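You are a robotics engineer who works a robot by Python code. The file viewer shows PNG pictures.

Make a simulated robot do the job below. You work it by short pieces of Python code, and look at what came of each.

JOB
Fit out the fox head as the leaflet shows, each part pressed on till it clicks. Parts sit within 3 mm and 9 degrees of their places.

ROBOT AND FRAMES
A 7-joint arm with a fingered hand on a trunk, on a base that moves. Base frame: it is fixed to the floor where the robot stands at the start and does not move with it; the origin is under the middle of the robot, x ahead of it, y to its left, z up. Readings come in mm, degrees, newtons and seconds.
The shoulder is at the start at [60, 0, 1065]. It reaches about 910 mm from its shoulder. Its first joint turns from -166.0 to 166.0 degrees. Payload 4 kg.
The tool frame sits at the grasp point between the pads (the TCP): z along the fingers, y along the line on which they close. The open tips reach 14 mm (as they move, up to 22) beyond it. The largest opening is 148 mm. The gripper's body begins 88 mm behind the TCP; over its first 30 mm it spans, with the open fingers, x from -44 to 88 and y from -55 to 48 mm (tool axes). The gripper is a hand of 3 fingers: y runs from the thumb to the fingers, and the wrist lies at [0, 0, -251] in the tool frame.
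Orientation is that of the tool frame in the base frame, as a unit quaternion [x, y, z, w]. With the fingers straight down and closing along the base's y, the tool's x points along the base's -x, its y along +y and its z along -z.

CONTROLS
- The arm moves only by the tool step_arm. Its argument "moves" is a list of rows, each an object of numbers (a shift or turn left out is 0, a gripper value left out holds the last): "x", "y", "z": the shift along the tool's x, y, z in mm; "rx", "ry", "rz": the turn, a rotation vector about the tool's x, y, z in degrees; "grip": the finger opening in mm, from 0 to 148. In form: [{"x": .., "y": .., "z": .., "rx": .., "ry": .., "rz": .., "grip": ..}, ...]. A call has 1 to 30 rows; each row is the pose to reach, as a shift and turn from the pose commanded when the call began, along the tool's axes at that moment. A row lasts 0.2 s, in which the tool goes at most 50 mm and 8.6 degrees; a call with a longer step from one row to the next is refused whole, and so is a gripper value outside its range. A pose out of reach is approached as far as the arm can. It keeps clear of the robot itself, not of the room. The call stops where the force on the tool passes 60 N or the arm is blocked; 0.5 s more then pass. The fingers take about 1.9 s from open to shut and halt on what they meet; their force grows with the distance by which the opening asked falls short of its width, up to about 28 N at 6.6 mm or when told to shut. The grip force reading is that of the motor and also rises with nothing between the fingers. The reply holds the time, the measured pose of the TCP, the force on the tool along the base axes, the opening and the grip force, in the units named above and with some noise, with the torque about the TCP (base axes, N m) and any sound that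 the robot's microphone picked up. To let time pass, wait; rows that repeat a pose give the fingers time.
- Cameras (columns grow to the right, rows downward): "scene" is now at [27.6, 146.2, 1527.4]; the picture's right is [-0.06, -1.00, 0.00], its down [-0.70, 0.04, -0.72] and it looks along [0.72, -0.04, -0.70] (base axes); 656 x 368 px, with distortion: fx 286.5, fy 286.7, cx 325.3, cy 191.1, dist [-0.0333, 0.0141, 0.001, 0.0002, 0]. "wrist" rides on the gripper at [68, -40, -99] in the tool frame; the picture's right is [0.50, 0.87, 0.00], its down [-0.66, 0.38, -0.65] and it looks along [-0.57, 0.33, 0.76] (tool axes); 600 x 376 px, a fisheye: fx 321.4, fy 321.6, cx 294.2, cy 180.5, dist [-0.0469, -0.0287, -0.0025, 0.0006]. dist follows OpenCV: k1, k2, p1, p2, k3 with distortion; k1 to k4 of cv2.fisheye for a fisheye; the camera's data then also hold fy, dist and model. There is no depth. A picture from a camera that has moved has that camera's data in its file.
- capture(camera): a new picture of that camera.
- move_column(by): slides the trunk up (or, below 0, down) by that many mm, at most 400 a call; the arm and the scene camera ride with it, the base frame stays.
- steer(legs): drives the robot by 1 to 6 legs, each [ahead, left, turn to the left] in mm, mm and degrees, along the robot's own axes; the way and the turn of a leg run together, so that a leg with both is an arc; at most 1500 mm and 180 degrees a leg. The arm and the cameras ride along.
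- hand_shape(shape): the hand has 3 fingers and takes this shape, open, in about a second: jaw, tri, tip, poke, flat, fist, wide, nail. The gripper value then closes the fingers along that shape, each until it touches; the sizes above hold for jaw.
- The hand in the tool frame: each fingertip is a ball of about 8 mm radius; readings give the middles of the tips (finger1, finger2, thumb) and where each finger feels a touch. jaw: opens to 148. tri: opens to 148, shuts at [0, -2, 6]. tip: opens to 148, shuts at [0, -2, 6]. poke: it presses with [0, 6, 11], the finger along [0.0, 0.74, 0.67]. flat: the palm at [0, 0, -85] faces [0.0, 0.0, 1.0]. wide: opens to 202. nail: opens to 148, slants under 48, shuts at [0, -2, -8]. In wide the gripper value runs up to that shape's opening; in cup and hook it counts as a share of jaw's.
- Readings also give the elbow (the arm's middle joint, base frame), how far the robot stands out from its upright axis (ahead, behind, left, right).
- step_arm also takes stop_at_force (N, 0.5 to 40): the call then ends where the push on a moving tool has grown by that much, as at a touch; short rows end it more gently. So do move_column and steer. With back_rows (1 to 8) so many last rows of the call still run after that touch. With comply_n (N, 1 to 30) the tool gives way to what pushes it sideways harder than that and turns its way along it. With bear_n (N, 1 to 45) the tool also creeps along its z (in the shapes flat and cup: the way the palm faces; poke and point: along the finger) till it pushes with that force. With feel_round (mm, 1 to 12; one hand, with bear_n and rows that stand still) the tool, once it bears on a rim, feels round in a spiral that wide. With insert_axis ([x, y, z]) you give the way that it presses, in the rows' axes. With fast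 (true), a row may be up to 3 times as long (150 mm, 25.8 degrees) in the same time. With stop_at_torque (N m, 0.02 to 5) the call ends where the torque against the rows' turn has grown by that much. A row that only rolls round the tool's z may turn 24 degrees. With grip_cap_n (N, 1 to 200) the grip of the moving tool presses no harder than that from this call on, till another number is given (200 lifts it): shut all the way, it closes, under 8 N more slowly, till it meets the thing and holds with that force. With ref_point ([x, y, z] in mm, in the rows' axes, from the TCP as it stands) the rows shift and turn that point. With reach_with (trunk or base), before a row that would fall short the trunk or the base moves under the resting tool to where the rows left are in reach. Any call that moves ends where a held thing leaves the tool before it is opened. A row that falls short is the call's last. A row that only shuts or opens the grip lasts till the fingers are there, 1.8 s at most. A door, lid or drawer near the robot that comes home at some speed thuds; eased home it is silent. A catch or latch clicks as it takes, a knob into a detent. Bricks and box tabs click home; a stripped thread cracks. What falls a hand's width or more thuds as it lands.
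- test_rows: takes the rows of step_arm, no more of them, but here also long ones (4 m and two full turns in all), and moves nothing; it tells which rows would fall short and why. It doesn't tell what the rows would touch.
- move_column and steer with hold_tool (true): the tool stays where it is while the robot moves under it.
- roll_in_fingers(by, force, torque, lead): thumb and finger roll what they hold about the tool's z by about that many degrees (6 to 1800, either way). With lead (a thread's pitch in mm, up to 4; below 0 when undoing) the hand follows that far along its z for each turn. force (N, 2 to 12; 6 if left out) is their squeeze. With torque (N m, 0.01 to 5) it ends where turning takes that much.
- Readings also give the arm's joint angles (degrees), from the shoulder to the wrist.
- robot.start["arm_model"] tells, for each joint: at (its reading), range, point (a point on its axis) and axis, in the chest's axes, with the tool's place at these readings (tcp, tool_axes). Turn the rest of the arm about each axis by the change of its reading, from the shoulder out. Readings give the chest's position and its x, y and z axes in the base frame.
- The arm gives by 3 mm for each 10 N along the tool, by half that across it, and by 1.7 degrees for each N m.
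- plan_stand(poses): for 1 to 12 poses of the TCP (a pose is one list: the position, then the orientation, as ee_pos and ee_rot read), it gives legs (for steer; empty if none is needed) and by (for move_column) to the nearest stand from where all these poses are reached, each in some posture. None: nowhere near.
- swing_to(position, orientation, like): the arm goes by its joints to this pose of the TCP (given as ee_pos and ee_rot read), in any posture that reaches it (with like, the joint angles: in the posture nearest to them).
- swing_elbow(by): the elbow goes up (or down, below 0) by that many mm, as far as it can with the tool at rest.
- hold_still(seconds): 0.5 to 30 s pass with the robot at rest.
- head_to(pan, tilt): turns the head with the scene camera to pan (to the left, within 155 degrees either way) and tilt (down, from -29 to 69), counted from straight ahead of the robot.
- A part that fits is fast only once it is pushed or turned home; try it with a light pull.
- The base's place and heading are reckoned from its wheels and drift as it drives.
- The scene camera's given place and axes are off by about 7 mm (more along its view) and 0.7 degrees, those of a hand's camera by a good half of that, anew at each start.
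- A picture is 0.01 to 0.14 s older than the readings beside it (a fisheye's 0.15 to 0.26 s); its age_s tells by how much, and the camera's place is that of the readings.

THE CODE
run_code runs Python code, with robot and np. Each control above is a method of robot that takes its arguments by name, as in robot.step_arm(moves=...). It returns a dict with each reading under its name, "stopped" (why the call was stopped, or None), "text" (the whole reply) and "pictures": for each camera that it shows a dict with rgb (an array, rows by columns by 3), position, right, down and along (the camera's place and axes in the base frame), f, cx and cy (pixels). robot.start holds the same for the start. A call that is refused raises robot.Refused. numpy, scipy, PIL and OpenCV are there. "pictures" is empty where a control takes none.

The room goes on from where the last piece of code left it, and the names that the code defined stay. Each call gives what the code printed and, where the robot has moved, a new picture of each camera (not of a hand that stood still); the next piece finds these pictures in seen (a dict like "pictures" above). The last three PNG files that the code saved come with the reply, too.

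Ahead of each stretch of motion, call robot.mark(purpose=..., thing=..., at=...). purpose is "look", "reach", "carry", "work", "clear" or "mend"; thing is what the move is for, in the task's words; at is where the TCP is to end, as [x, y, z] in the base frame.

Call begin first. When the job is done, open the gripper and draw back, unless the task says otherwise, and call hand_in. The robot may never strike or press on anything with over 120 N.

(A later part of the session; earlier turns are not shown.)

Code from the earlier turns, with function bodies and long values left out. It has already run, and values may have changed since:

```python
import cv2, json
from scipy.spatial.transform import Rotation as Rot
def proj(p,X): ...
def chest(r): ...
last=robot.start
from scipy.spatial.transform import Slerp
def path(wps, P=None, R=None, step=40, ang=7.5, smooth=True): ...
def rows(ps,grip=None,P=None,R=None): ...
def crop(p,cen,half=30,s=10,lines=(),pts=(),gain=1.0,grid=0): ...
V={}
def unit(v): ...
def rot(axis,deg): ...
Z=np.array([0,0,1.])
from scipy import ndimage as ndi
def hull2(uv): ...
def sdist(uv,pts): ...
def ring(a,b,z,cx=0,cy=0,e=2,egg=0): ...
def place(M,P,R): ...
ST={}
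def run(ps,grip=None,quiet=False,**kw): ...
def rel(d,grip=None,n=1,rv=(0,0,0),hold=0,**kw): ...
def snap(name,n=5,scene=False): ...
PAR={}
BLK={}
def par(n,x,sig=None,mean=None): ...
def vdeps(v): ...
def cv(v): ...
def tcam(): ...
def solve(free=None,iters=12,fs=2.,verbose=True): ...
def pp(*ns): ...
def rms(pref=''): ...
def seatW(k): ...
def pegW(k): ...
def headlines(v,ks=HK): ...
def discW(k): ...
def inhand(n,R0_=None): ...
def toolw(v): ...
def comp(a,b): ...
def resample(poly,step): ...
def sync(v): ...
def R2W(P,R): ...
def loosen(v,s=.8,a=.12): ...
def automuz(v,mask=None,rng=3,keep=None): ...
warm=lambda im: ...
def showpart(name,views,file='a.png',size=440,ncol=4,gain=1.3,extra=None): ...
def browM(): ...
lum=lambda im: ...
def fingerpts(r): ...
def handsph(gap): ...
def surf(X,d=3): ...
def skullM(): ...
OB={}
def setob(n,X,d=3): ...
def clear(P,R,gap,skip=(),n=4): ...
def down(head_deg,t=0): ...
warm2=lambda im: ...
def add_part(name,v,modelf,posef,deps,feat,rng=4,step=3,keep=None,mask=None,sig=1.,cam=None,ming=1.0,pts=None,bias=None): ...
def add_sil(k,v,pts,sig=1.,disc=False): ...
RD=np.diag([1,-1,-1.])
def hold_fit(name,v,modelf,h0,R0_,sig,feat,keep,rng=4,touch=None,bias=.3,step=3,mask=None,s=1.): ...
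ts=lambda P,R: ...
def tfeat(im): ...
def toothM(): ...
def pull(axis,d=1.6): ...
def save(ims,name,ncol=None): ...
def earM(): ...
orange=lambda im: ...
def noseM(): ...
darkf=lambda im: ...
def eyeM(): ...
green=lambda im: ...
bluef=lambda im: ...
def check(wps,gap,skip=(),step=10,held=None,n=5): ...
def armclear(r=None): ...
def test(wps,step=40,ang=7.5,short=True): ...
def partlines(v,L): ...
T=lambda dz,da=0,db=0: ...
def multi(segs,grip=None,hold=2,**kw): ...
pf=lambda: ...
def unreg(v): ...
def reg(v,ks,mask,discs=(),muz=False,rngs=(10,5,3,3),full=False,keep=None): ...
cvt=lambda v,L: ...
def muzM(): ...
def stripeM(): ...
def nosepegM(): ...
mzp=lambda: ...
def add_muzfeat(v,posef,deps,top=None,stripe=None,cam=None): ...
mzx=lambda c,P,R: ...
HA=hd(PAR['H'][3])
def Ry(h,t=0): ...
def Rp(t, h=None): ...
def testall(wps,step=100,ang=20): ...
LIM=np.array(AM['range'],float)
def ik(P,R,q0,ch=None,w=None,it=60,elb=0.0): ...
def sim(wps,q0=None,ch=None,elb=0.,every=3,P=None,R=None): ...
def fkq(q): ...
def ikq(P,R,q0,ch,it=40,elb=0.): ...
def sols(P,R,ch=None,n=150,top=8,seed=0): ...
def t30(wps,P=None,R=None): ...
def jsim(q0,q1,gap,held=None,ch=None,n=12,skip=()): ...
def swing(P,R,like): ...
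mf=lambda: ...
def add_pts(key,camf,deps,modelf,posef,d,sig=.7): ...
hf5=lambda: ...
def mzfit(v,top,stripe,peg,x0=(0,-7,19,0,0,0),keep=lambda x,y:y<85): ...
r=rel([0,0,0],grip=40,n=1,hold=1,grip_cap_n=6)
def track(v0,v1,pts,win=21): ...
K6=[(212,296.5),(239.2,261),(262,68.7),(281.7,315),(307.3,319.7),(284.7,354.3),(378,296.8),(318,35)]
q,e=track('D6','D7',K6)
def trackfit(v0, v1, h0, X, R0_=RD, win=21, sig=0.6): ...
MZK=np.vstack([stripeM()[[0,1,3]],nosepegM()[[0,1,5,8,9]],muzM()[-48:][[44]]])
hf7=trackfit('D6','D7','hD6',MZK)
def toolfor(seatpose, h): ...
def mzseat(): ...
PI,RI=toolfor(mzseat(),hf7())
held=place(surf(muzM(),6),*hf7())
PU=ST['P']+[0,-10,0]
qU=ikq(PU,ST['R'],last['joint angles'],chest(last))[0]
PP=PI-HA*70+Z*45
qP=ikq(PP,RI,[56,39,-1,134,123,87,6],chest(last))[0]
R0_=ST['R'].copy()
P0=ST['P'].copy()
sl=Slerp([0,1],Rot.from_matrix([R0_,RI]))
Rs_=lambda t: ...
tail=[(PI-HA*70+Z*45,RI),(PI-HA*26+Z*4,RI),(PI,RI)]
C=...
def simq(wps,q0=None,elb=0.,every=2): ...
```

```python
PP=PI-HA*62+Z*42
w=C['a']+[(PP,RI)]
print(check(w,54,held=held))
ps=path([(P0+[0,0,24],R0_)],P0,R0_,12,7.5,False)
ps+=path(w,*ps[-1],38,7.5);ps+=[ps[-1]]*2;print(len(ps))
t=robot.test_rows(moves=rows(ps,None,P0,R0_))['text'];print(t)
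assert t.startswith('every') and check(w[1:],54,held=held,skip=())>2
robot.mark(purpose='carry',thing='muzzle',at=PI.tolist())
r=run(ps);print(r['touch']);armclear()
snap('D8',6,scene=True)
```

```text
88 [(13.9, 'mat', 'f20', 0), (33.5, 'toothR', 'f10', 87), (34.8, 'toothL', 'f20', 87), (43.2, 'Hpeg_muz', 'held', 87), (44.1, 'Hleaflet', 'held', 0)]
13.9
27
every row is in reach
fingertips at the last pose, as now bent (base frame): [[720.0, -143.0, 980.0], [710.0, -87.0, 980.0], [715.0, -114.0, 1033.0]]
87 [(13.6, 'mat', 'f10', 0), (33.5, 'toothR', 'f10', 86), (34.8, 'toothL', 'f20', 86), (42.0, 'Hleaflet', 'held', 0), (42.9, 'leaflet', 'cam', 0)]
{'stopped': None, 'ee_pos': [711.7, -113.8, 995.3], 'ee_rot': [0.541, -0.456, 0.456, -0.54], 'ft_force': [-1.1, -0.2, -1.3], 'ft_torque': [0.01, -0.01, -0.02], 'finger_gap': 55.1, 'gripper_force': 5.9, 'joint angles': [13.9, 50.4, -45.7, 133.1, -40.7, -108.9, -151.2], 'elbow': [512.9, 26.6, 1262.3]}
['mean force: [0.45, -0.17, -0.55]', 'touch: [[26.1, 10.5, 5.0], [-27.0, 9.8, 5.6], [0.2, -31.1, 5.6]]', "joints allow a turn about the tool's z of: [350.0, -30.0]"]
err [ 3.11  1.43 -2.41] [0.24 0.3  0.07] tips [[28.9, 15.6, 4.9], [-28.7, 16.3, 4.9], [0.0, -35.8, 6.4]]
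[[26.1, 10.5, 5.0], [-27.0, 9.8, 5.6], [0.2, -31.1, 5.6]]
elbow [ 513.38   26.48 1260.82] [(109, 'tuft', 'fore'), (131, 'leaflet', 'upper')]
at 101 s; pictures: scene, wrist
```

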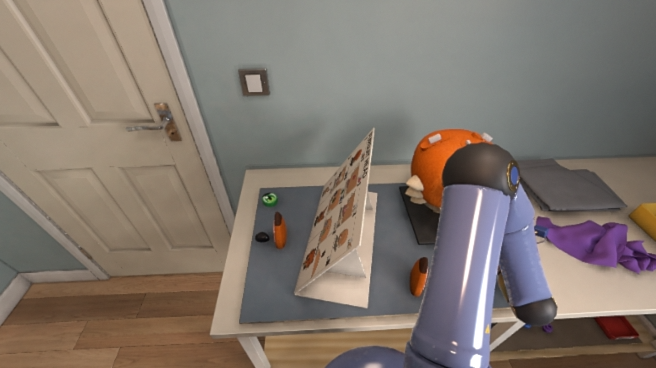

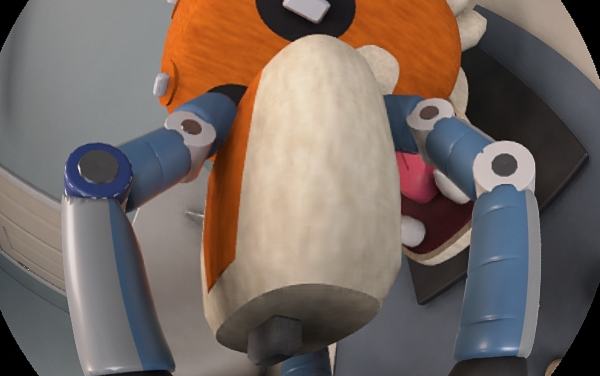

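```python
hf8=trackfit('D6','D8','hD6',MZK)
c=cv('D8')
par('mzd',[45,23,0,2.6,0.],[3,3,3,.4,.8])
def mzdW():
    s=PAR['mzd'];return place(ring(s[0],s[1],s[4],0,s[2],s[3]),*mzseat())
TW=lambda k:place(toothM(),*seatW(k))
def hl(v): c=cv(v);return headlines(v)+[(proj(c,mzdW()),(255,0,255))]+[(hull2(proj(c,TW(k)))[0],(0,255,255)) for k in('thL','thR')]
save([crop(V['D8']['p'],(320,188),(180,188),5,hl('D8')+mzx(tcam(),*hf8()),grid=20,gain=1.2)],'a.png')
ims=[]
for v in('A2','A3','A6','B4','C5','D0','A1','B1'):
    uv=proj(cv(v),mzdW());half=int(np.ptp(uv,axis=0).max()*.7);ims.append(crop(V[v]['p'],uv.mean(0),half,480/2/half,[(uv,(255,0,255)),hull2(proj(cv(v),pegW('muz')))[0]],gain=1.2))
save(ims,'b.png',4)
```

```text
hD8 [ -2.35 -36.26  -3.93  17.23 -12.98 -32.74] +- [1.19 0.66 0.35 0.37 0.91 0.94]
{'trk_D8': 127.9}
at 101 s; pictures: a.png, b.png
```

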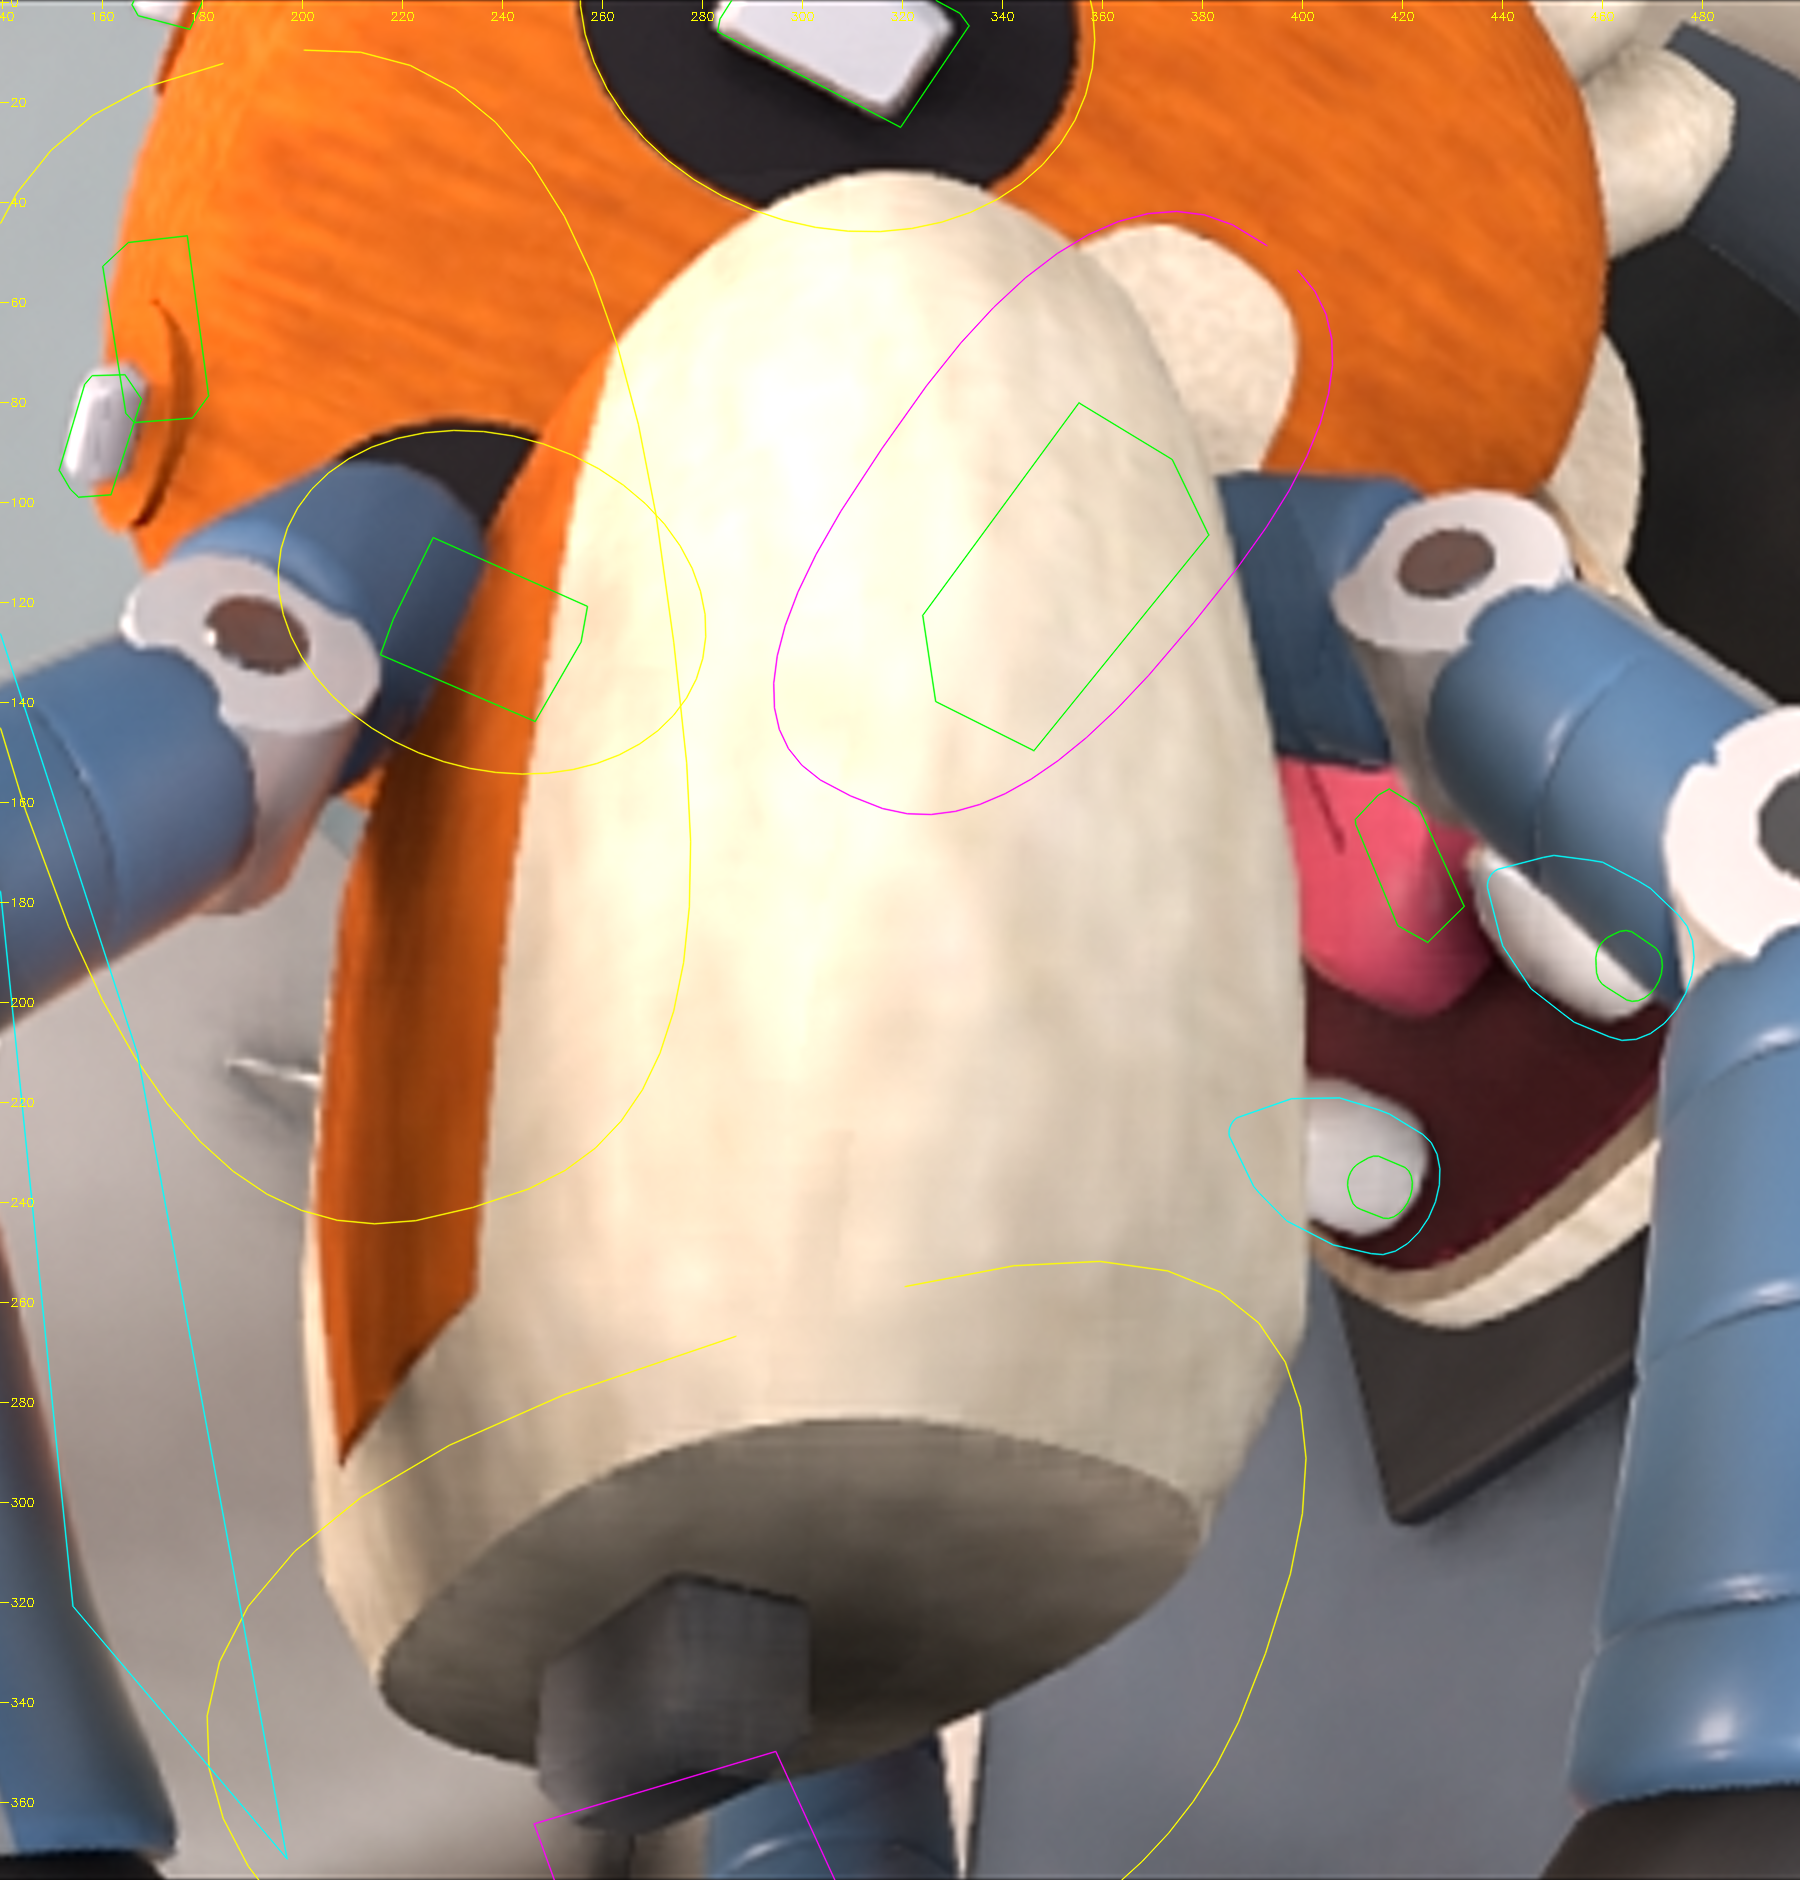

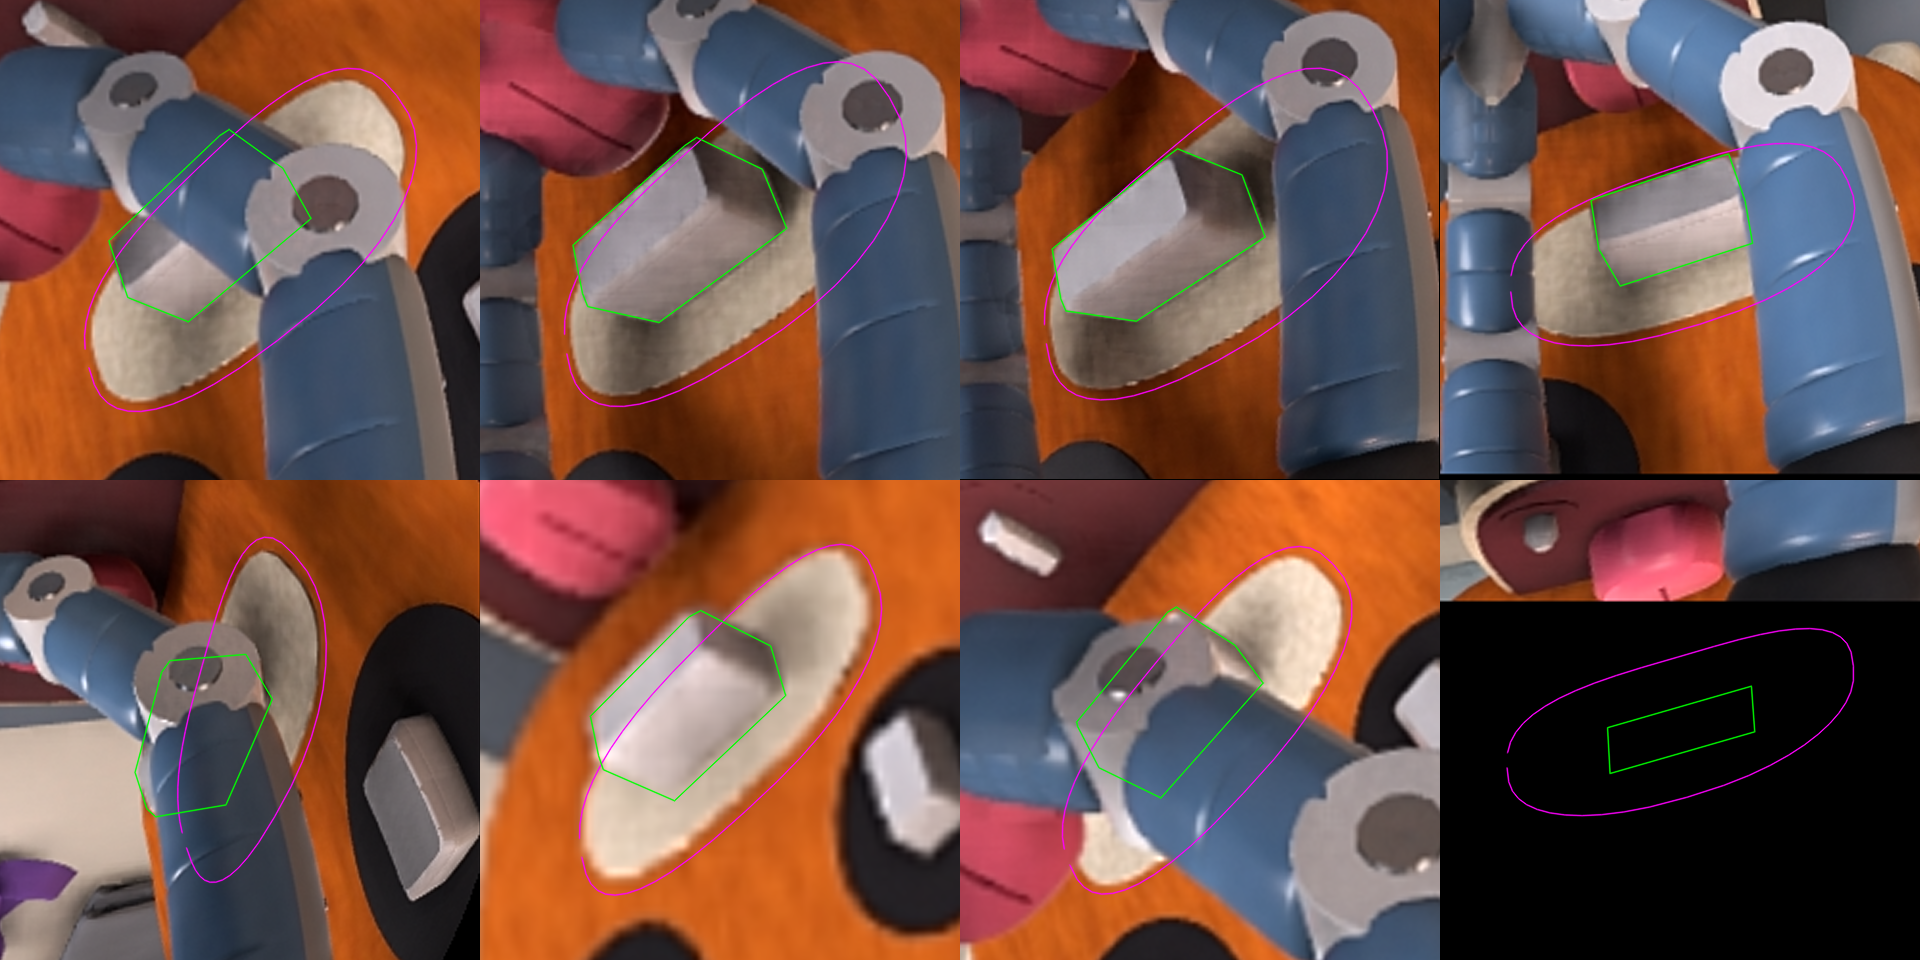

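```python
del BLK['trk_D8']
def cedges(p,poly,step=4,rng=3,keep=None,mask=None,ming=4.):
    # strongest colour step across the outline, whatever its sign
    im=p['rgbf'];Y=im@np.array([.299,.587,.114],np.float32);P,N=resample(poly,step);ts=np.arange(-rng-1,rng+1.01,.25);out=[]
    ch=[Y,.35*(im[...,0]-Y),.35*(im[...,2]-Y)]
    for q,n in zip(P,N):
        if not(3<q[0]<im.shape[1]-4 and 3<q[1]<im.shape[0]-4): continue
        if keep is not None and not keep(*q): continue
        if mask is not None and mask[int(q[1]),int(q[0])]: continue
        t=np.array([-n[1],n[0]]);g=0
        for F in ch:
            pr=0
            for o in(-1,0,1):
                X=q+ts[:,None]*n+o*t;pr=pr+ndi.map_coordinates(F,[X[:,1],X[:,0]],order=1,mode='nearest')/3
            g=g+(ndi.gaussian_filter1d(pr,2.5,order=1)*4)**2
        g=np.sqrt(g);i=4+np.argmax(g[4:-4])
        if g[i]<ming or i in(4,len(g)-5): continue
        den=g[i-1]-2*g[i]+g[i+1];d=0.5*(g[i-1]-g[i+1])/den if den<0 else 0
        out.append(q+(ts[i]+d*.25)*n)
    return np.array(out).reshape(-1,2)
CE={}
def add_ce(name,v,Xf,deps,rng=3,step=4,keep=None,mask=None,ming=4.,sig=1.,hand=False,pts=None):
    camf=tcam if hand else (lambda:cv(v))
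    e=cedges(V[v]['p'],hull2(proj(camf(),Xf()))[0],step,rng,keep,mask,ming) if pts is None else np.array(pts,float)
    BLK.pop('ce_%s_%s'%(name,v),None);CE[v,name]=(camf,Xf,e)
    if len(e)<3: print('no edges',name,v);return
    BLK['ce_%s_%s'%(name,v)]=((['w'] if hand else vdeps(v))+deps,lambda:sdist(proj(camf(),Xf()),e)/sig)
def ceshow(v,cen=(300,188),half=(190,188),s=5,gain=1.2,extra=(),grid=20):
    L=[hull2(proj(c(),X()))[0] for (a,k),(c,X,e) in CE.items() if a==v];E=[e for (a,k),(c,X,e) in CE.items() if a==v]
    return crop(V[v]['p'],cen,half,s,L+list(extra),np.vstack(E) if E else (),gain,grid)
def vr(v): print({k:round(float(np.sqrt(np.mean(np.asarray(b[1]())**2))),1) for k,b in BLK.items() if k.endswith('_'+v)})
def mzfit2(v,x0,stripe=None,peg=None,keep=lambda x,y:y<66 or (x>350 and (y<90 or 160<y<290)) or (x<230 and 200<y<330)):
    n='h'+v;par(n,x0,[3,3,3,4,4,4]);hf=lambda:inhand(n,RD)
    if stripe: add_muzfeat(v,hf,[n],stripe=stripe,cam=tcam)
    if peg: add_pts('npk_'+v,tcam,['w',n,'mzP','mzM'],nosepegM,hf,peg,1.)
    if stripe or peg: solve([n],verbose=False)
    for rng in(6,3,3):
        add_ce('mztop',v,lambda:place(muzM()[-48:],*hf()),[n,'mzM'],rng,6,lambda x,y:not(240<x<305 and y>330),hand=True,sig=.8)
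        add_ce('mzsil',v,lambda:place(muzM(),*hf()),[n,'mzM'],rng,7,keep,hand=True,sig=1.3)
        solve([n],verbose=False)
    pp(n);return hf
hf8=mzfit2('D8',PAR['hD7'],{0:(208,293),1:(234.8,258.6),3:(262.6,68.6)},{0:(275.2,314.2),1:(301.2,320.6),3:(248.6,333),7:(247,355.6),10:(266.6,366.2),5:(301.6,347)})
# seat patch from the earlier views
PAR['mzd'][:]=[42.5,20.5,0,2.6,0]
def patchfeat(v,rng=3,mask=None,keep=None):
    c=cv(v);e=cedges(V[v]['p'],hull2(proj(c,mzdW()))[0],5,rng,keep,mask,5);im=V[v]['p']['rgbf'];cen=proj(c,mzdW()).mean(0);ok=[]
    for q in e:
        d=unit(q-cen)*2.5;o=im[int(round(min(375,max(0,q[1]+d[1])))),int(round(q[0]+d[0]))];i=im[int(round(min(375,max(0,q[1]-d[1])))),int(round(q[0]-d[0]))]
        if o[0]>2.2*o[2]+10 and i[0]>i[2]+8 and i[0]<1.7*i[2]: ok.append(q)
    add_ce('patch',v,mzdW,['H','muz','mzd'],pts=np.array(ok).reshape(-1,2))
for it in range(2):
    for v in('A1','A2','A3','A6','B4','C5','D0'): patchfeat(v,4)
    solve(['mzd'],verbose=False)
pp('mzd');rms('ce_patch')
loosen('D8',1.5,.2)
def regD(v,rng,kd=lambda x,y:y<36,kl=lambda x,y:y<88 and 208<x<245,kp=lambda x,y:x>362 and y<92):
    add_ce('discR',v,lambda:discW('eyeR'),['H','eye','disc'],rng,6,kd)
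    add_ce('discL',v,lambda:discW('eyeL'),['H','eye','disc'],rng,5,kl)
    add_ce('pegR',v,lambda:pegW('eyeR'),['H','eye','eyeS'],rng,4,None,sig=1.2)
    patchfeat(v,rng,keep=kp)
for rng in(7,4,3):
    regD('D8',rng)
    add_ce('brL','D8',lambda:pegW('brL'),['H','brow','browS'],rng,4,sig=2)
    add_ce('thL','D8',lambda:TW('thL'),['H','jaw','toM'],rng,4,lambda x,y:x>404)
    add_ce('thR','D8',lambda:TW('thR'),['H','jaw','toM'],rng,4,lambda x,y:y>178 and y-178>(x-440)*.9+3)
    solve(['vD8'],verbose=False)
pp('vD8');vr('D8')
save([ceshow('D8',(320,188),(180,188))],'a.png')
```

```text
hD8 [ 0.2  -8.12 18.88 -0.84  0.4   0.  ] +- [0.11 0.12 0.07 0.09 0.08 0.18]
mzd [42.05 20.23  0.28  2.81  0.55] +- [0.11 0.08 0.09 0.04 0.09]
{'ce_patch_A1': 0.4, 'ce_patch_A2': 0.4, 'ce_patch_A3': 0.3, 'ce_patch_A6': 0.5, 'ce_patch_B4': 0.5, 'ce_patch_C5': 0.5, 'ce_patch_D0': 0.9}
vD8 [ 1.06  1.97 -2.25 -0.   -0.01  0.03] +- [0.48 0.53 0.3  0.17 0.15 0.08]
{'mzS_D8': 0.8, 'npk_D8': 0.7, 'ce_mztop_D8': 0.5, 'ce_mzsil_D8': 0.7, 'ce_discR_D8': 0.2, 'ce_discL_D8': 0.2, 'ce_pegR_D8': 0.6, 'ce_patch_D8': 0.2, 'ce_brL_D8': 0.3, 'ce_thL_D8': 0.3, 'ce_thR_D8': 0.3}
at 101 s; pictures: a.png
```

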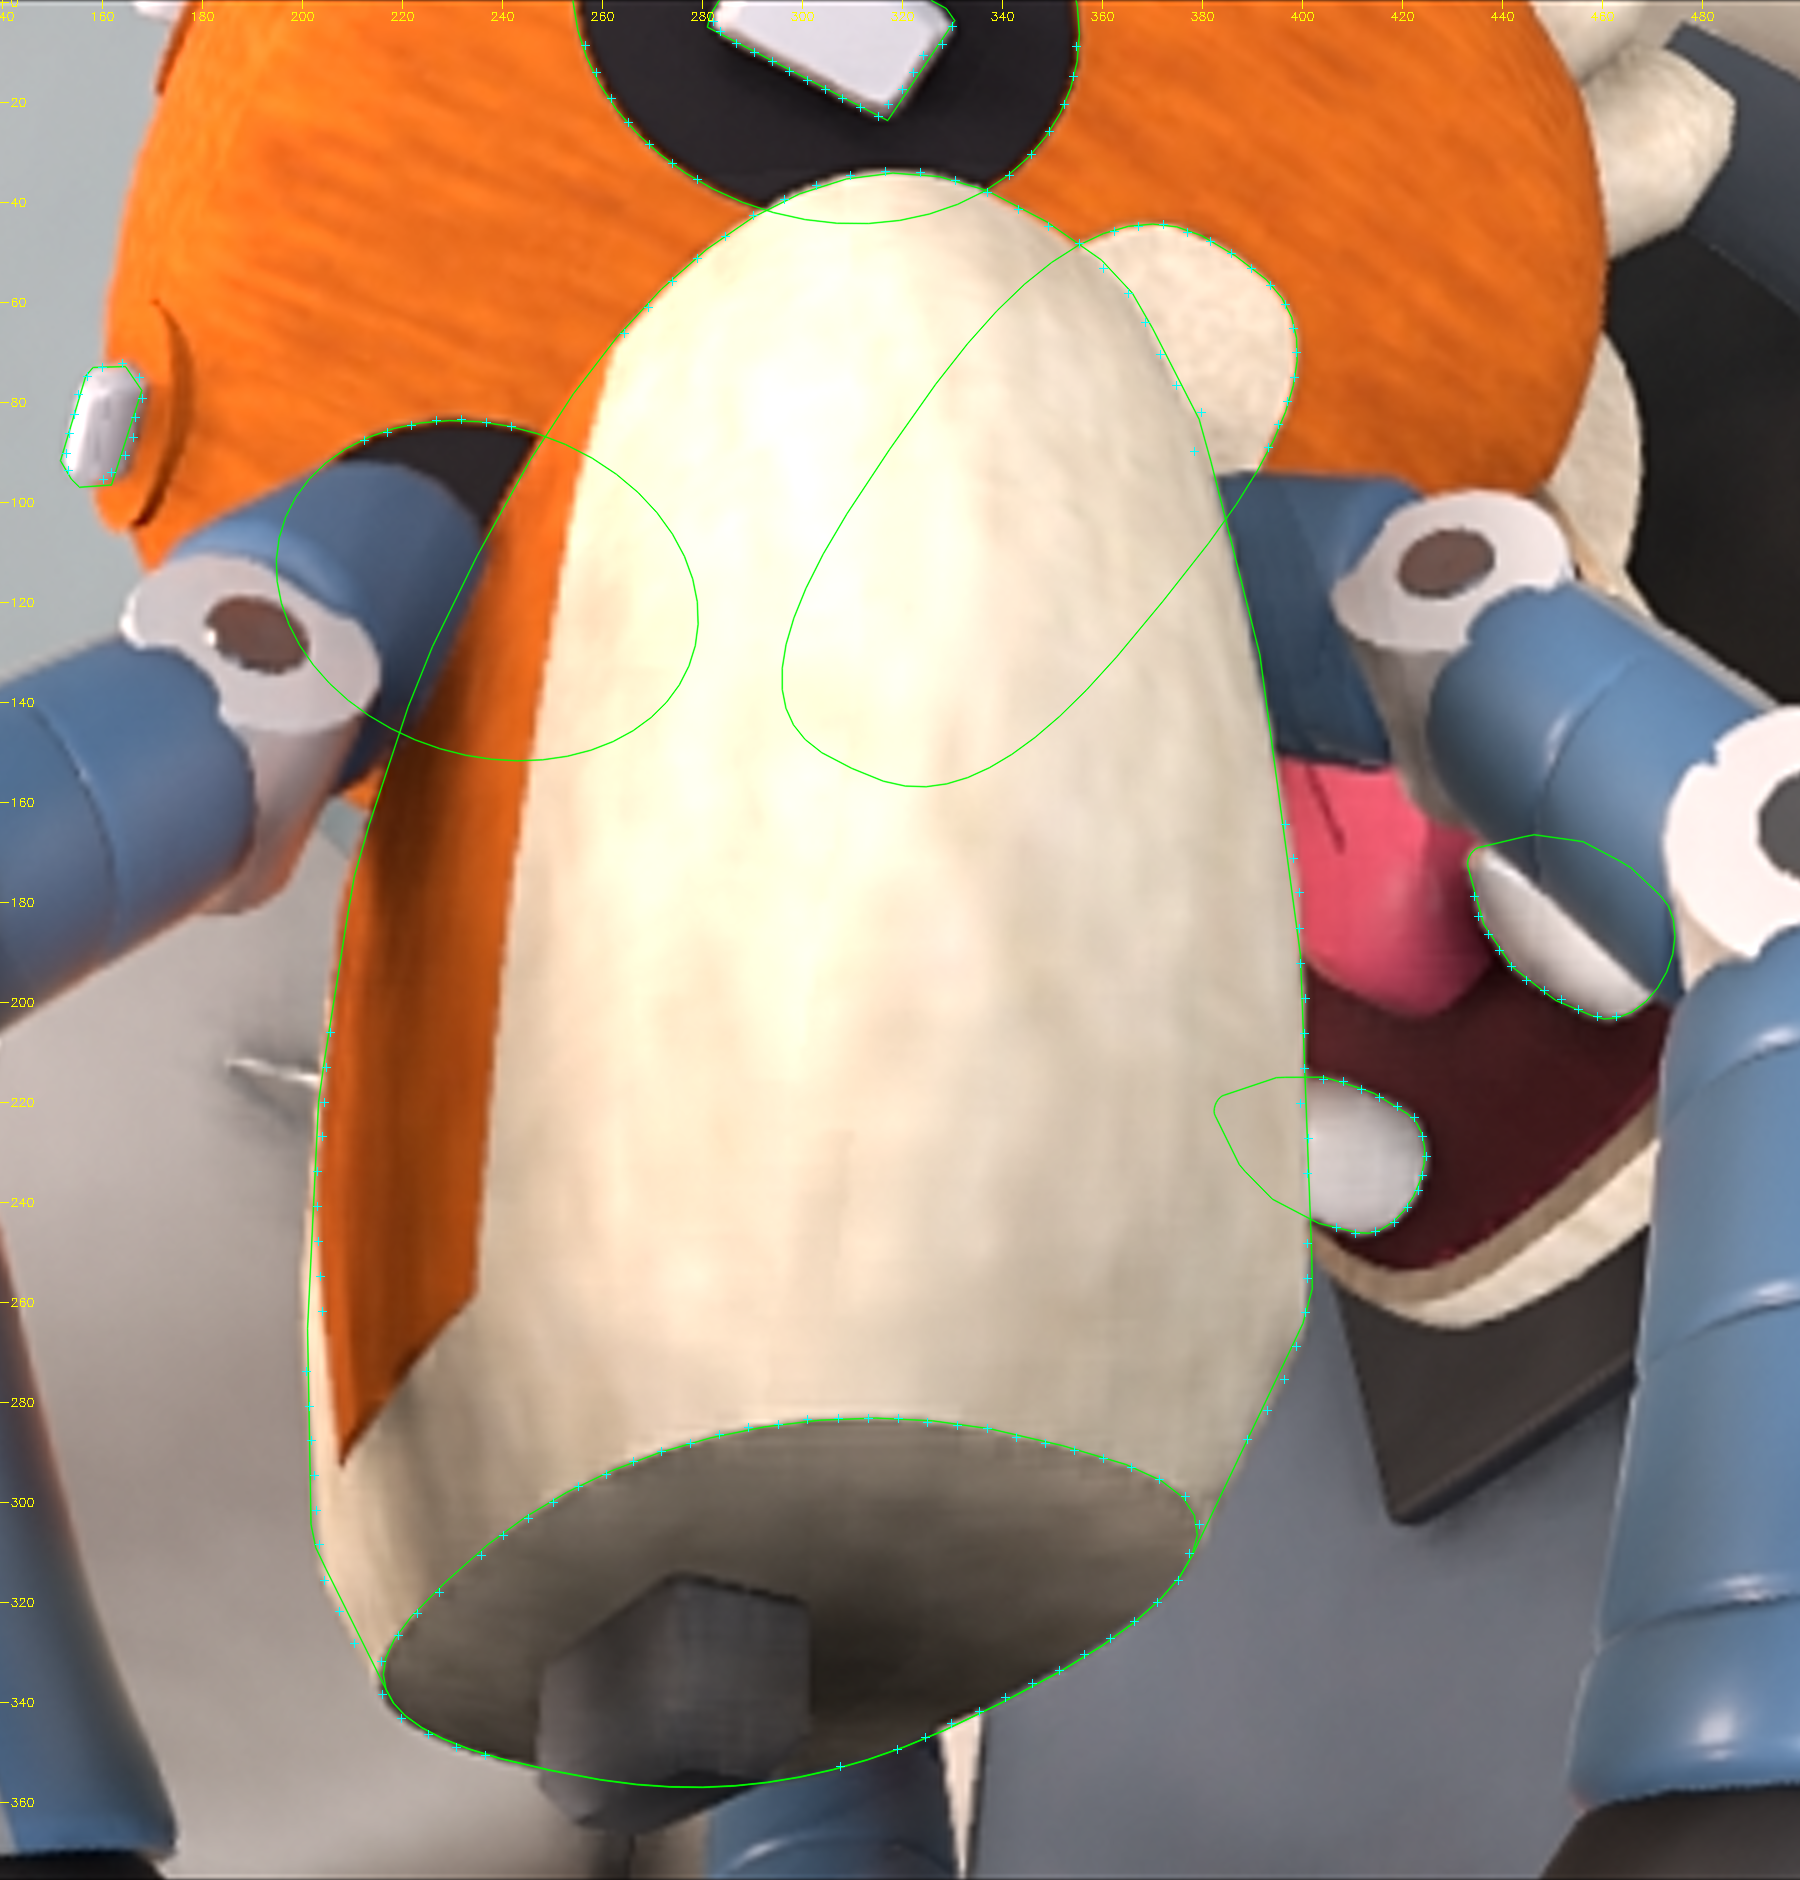

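```python
for k in('L','R'): setob('tooth'+k,place(np.vstack([ring(7.4,7.4,0),ring(7.4,7.4,24.4)]),*seatW('th'+k)),2)
print(ST['P'],last['ee_pos'],toolw('D8')[0])
sync('D8')
PI,RI=toolfor(mzseat(),hf8());held=place(surf(muzM(),4),*hf8())
w=[(PI-HA*27+Z*12,RI),(PI-HA*23.5,RI)]
SK=('peg_thL','peg_thR','peg_tongue')
check(w,53,SK,step=3,held=held,n=8)
assert test(w+[(PI+HA*3,RI)])
r=multi([(w[:1],22),(w[1:],6)],hold=3);print(r['touch'])
snap('D9',6)
loosen('D9',1.5,.2);PAR['vD9'][:]=0
hf9=mzfit2('D9',PAR['hD8'])
save([ceshow('D9',(320,188),(180,188),extra=hl('D9'))],'a.png')
```

```text
[ 711.2  -113.55  995.93] [711.7, -113.8, 995.3] [ 708.33 -114.54  995.02]
19 [(-0.4, 'toothL', 'f20', 17), (-0.1, 'toothR', 'f10', 17), (2.9, 'Hpeg_muz', 'held', 18), (4.6, 'HtoothL', 'held', 18), (4.7, 'HtoothR', 'held', 18), (7.9, 'jaw', 'f11', 18), (10.8, 'tongue', 'f10', 18), (12.6, 'Htongue', 'held', 18)]
3 every row is in reach
{'stopped': None, 'ee_pos': [748.1, -110.4, 957.8], 'ee_rot': [-0.535, 0.453, -0.461, 0.544], 'ft_force': [0.8, 1.1, 0.0], 'ft_torque': [-0.02, -0.04, 0.02], 'finger_gap': 53.6, 'gripper_force': 5.8, 'joint angles': [14.7, 56.9, -39.2, 126.4, -33.4, -107.2, -151.9], 'elbow': [533.3, 27.1, 1227.2]}
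['mean force: [-0.11, -0.27, -0.44]', 'touch: [[26.9, 10.8, 5.9], [-27.6, 9.8, 4.9], [0.2, -31.2, 5.4]]', "joints allow a turn about the tool's z of: [360.0, -30.0]"]
err [ 1.76 -0.86  2.49] [ 0.   -0.07 -0.12] tips [[29.3, 15.7, 6.2], [-28.7, 16.3, 4.9], [0.0, -35.8, 6.4]]
[[26.9, 10.8, 5.9], [-27.6, 9.8, 4.9], [0.2, -31.2, 5.4]]
hD9 [ 0.16 -8.58 19.08  0.19 -0.93 -0.29] +- [0.12 0.14 0.08 0.1  0.08 0.23]
at 102 s; pictures: scene, wrist, a.png
```

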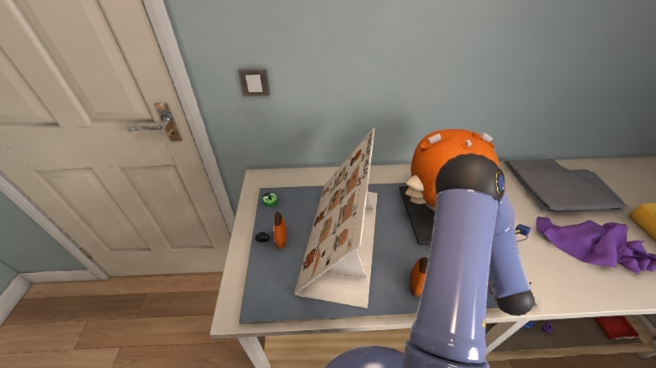

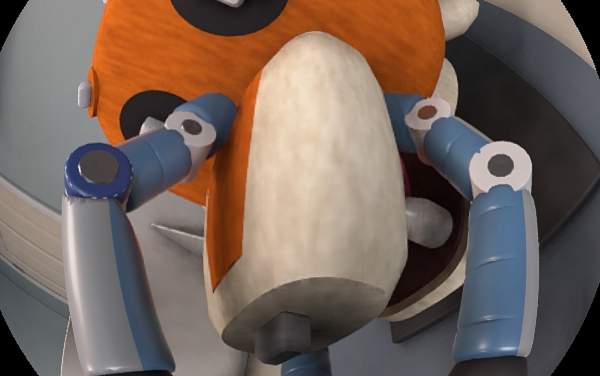

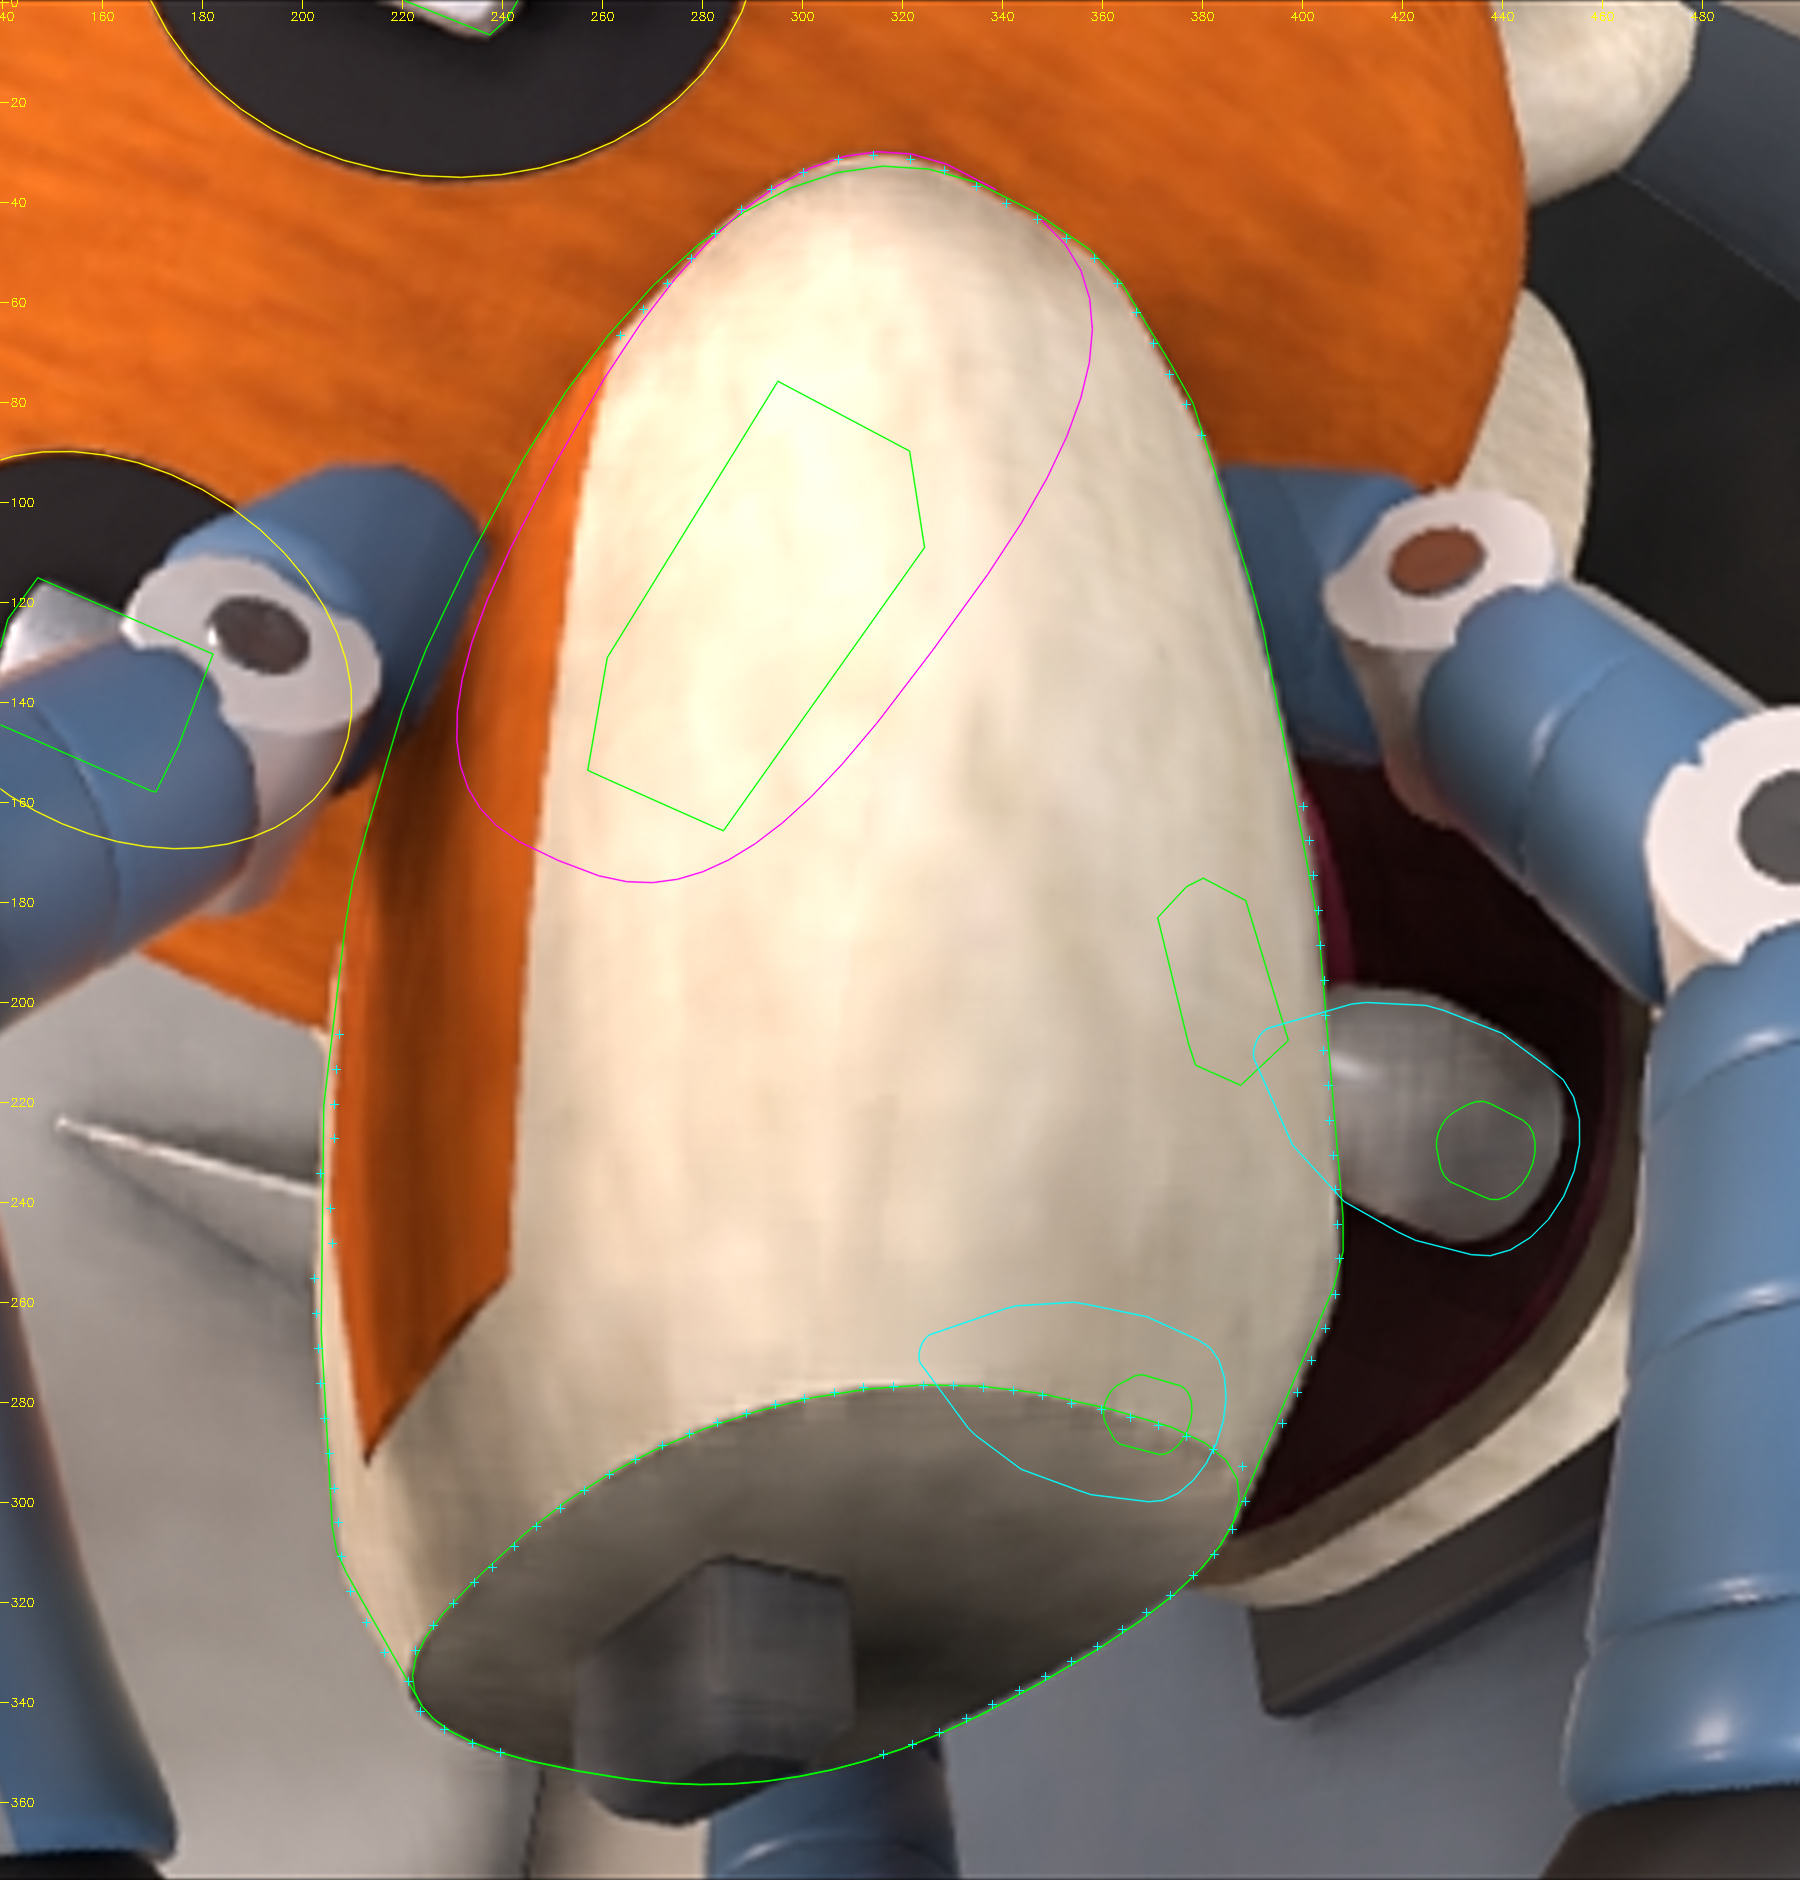

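```python
hf9=mzfit2('D9',PAR['hD9'],{0:(213,293),1:(241.8,254.6),3:(262,69.3)},{0:(284.6,310.6),1:(309.2,316),5:(310.6,342.6),10:(275.2,364.6),7:(255,354.6)},keep=lambda x,y:(x>345 and (y<90 or 160<y<290)) or (x<230 and 200<y<330))
for rng in(7,4,3):
    add_ce('discR','D9',lambda:discW('eyeR'),['H','eye','disc'],rng,6,None)
    add_ce('discL','D9',lambda:discW('eyeL'),['H','eye','disc'],rng,5,lambda x,y:x<180 and y<135 and (y<102 or x<130))
    add_ce('pegR','D9',lambda:pegW('eyeR'),['H','eye','eyeS'],rng,4,None,sig=1.2)
    add_ce('brL','D9',lambda:pegW('brL'),['H','brow','browS'],rng,4,sig=2)
    add_ce('thR','D9',lambda:TW('thR'),['H','jaw','toM'],rng,4,lambda x,y:x>411)
    patchfeat('D9',rng,keep=lambda x,y:y<36)
    solve(['vD9'],verbose=False)
pp('vD9');vr('D9')
def whereS(sp,h,PR):
    Pp,Rp_=comp(PR,h);Ps,Rs=sp;print('part in seat frame',Rs.T@(Pp-Ps),'rot',np.degrees(Rot.from_matrix(Rs.T@Rp_).as_rotvec()))
whereS(mzseat(),hf9(),toolw('D9'));print(ST['P'],toolw('D9')[0])
save([ceshow('D9',(280,188),(210,188),4.5)],'a.png')
```

```text
hD9 [-0.24 -8.18 19.19 -0.03 -1.1   0.21] +- [0.16 0.16 0.07 0.11 0.09 0.21]
vD9 [ 0.64  0.8  -1.99  0.04 -0.14  0.12] +- [0.33 0.39 0.2  0.17 0.12 0.07]
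{'mzS_D9': 1.0, 'npk_D9': 0.8, 'ce_mztop_D9': 0.9, 'ce_mzsil_D9': 0.8, 'ce_discR_D9': 0.2, 'ce_discL_D9': 0.2, 'ce_pegR_D9': 0.4, 'ce_brL_D9': 0.5, 'ce_thR_D9': 0.3, 'ce_patch_D9': 0.1}
part in seat frame [ 1.08  1.49 24.29] rot [ 0.89  1.4  -0.38]
[ 746.76 -110.03  957.02] [ 744.95 -111.18  957.05]
at 102 s; pictures: a.png
```

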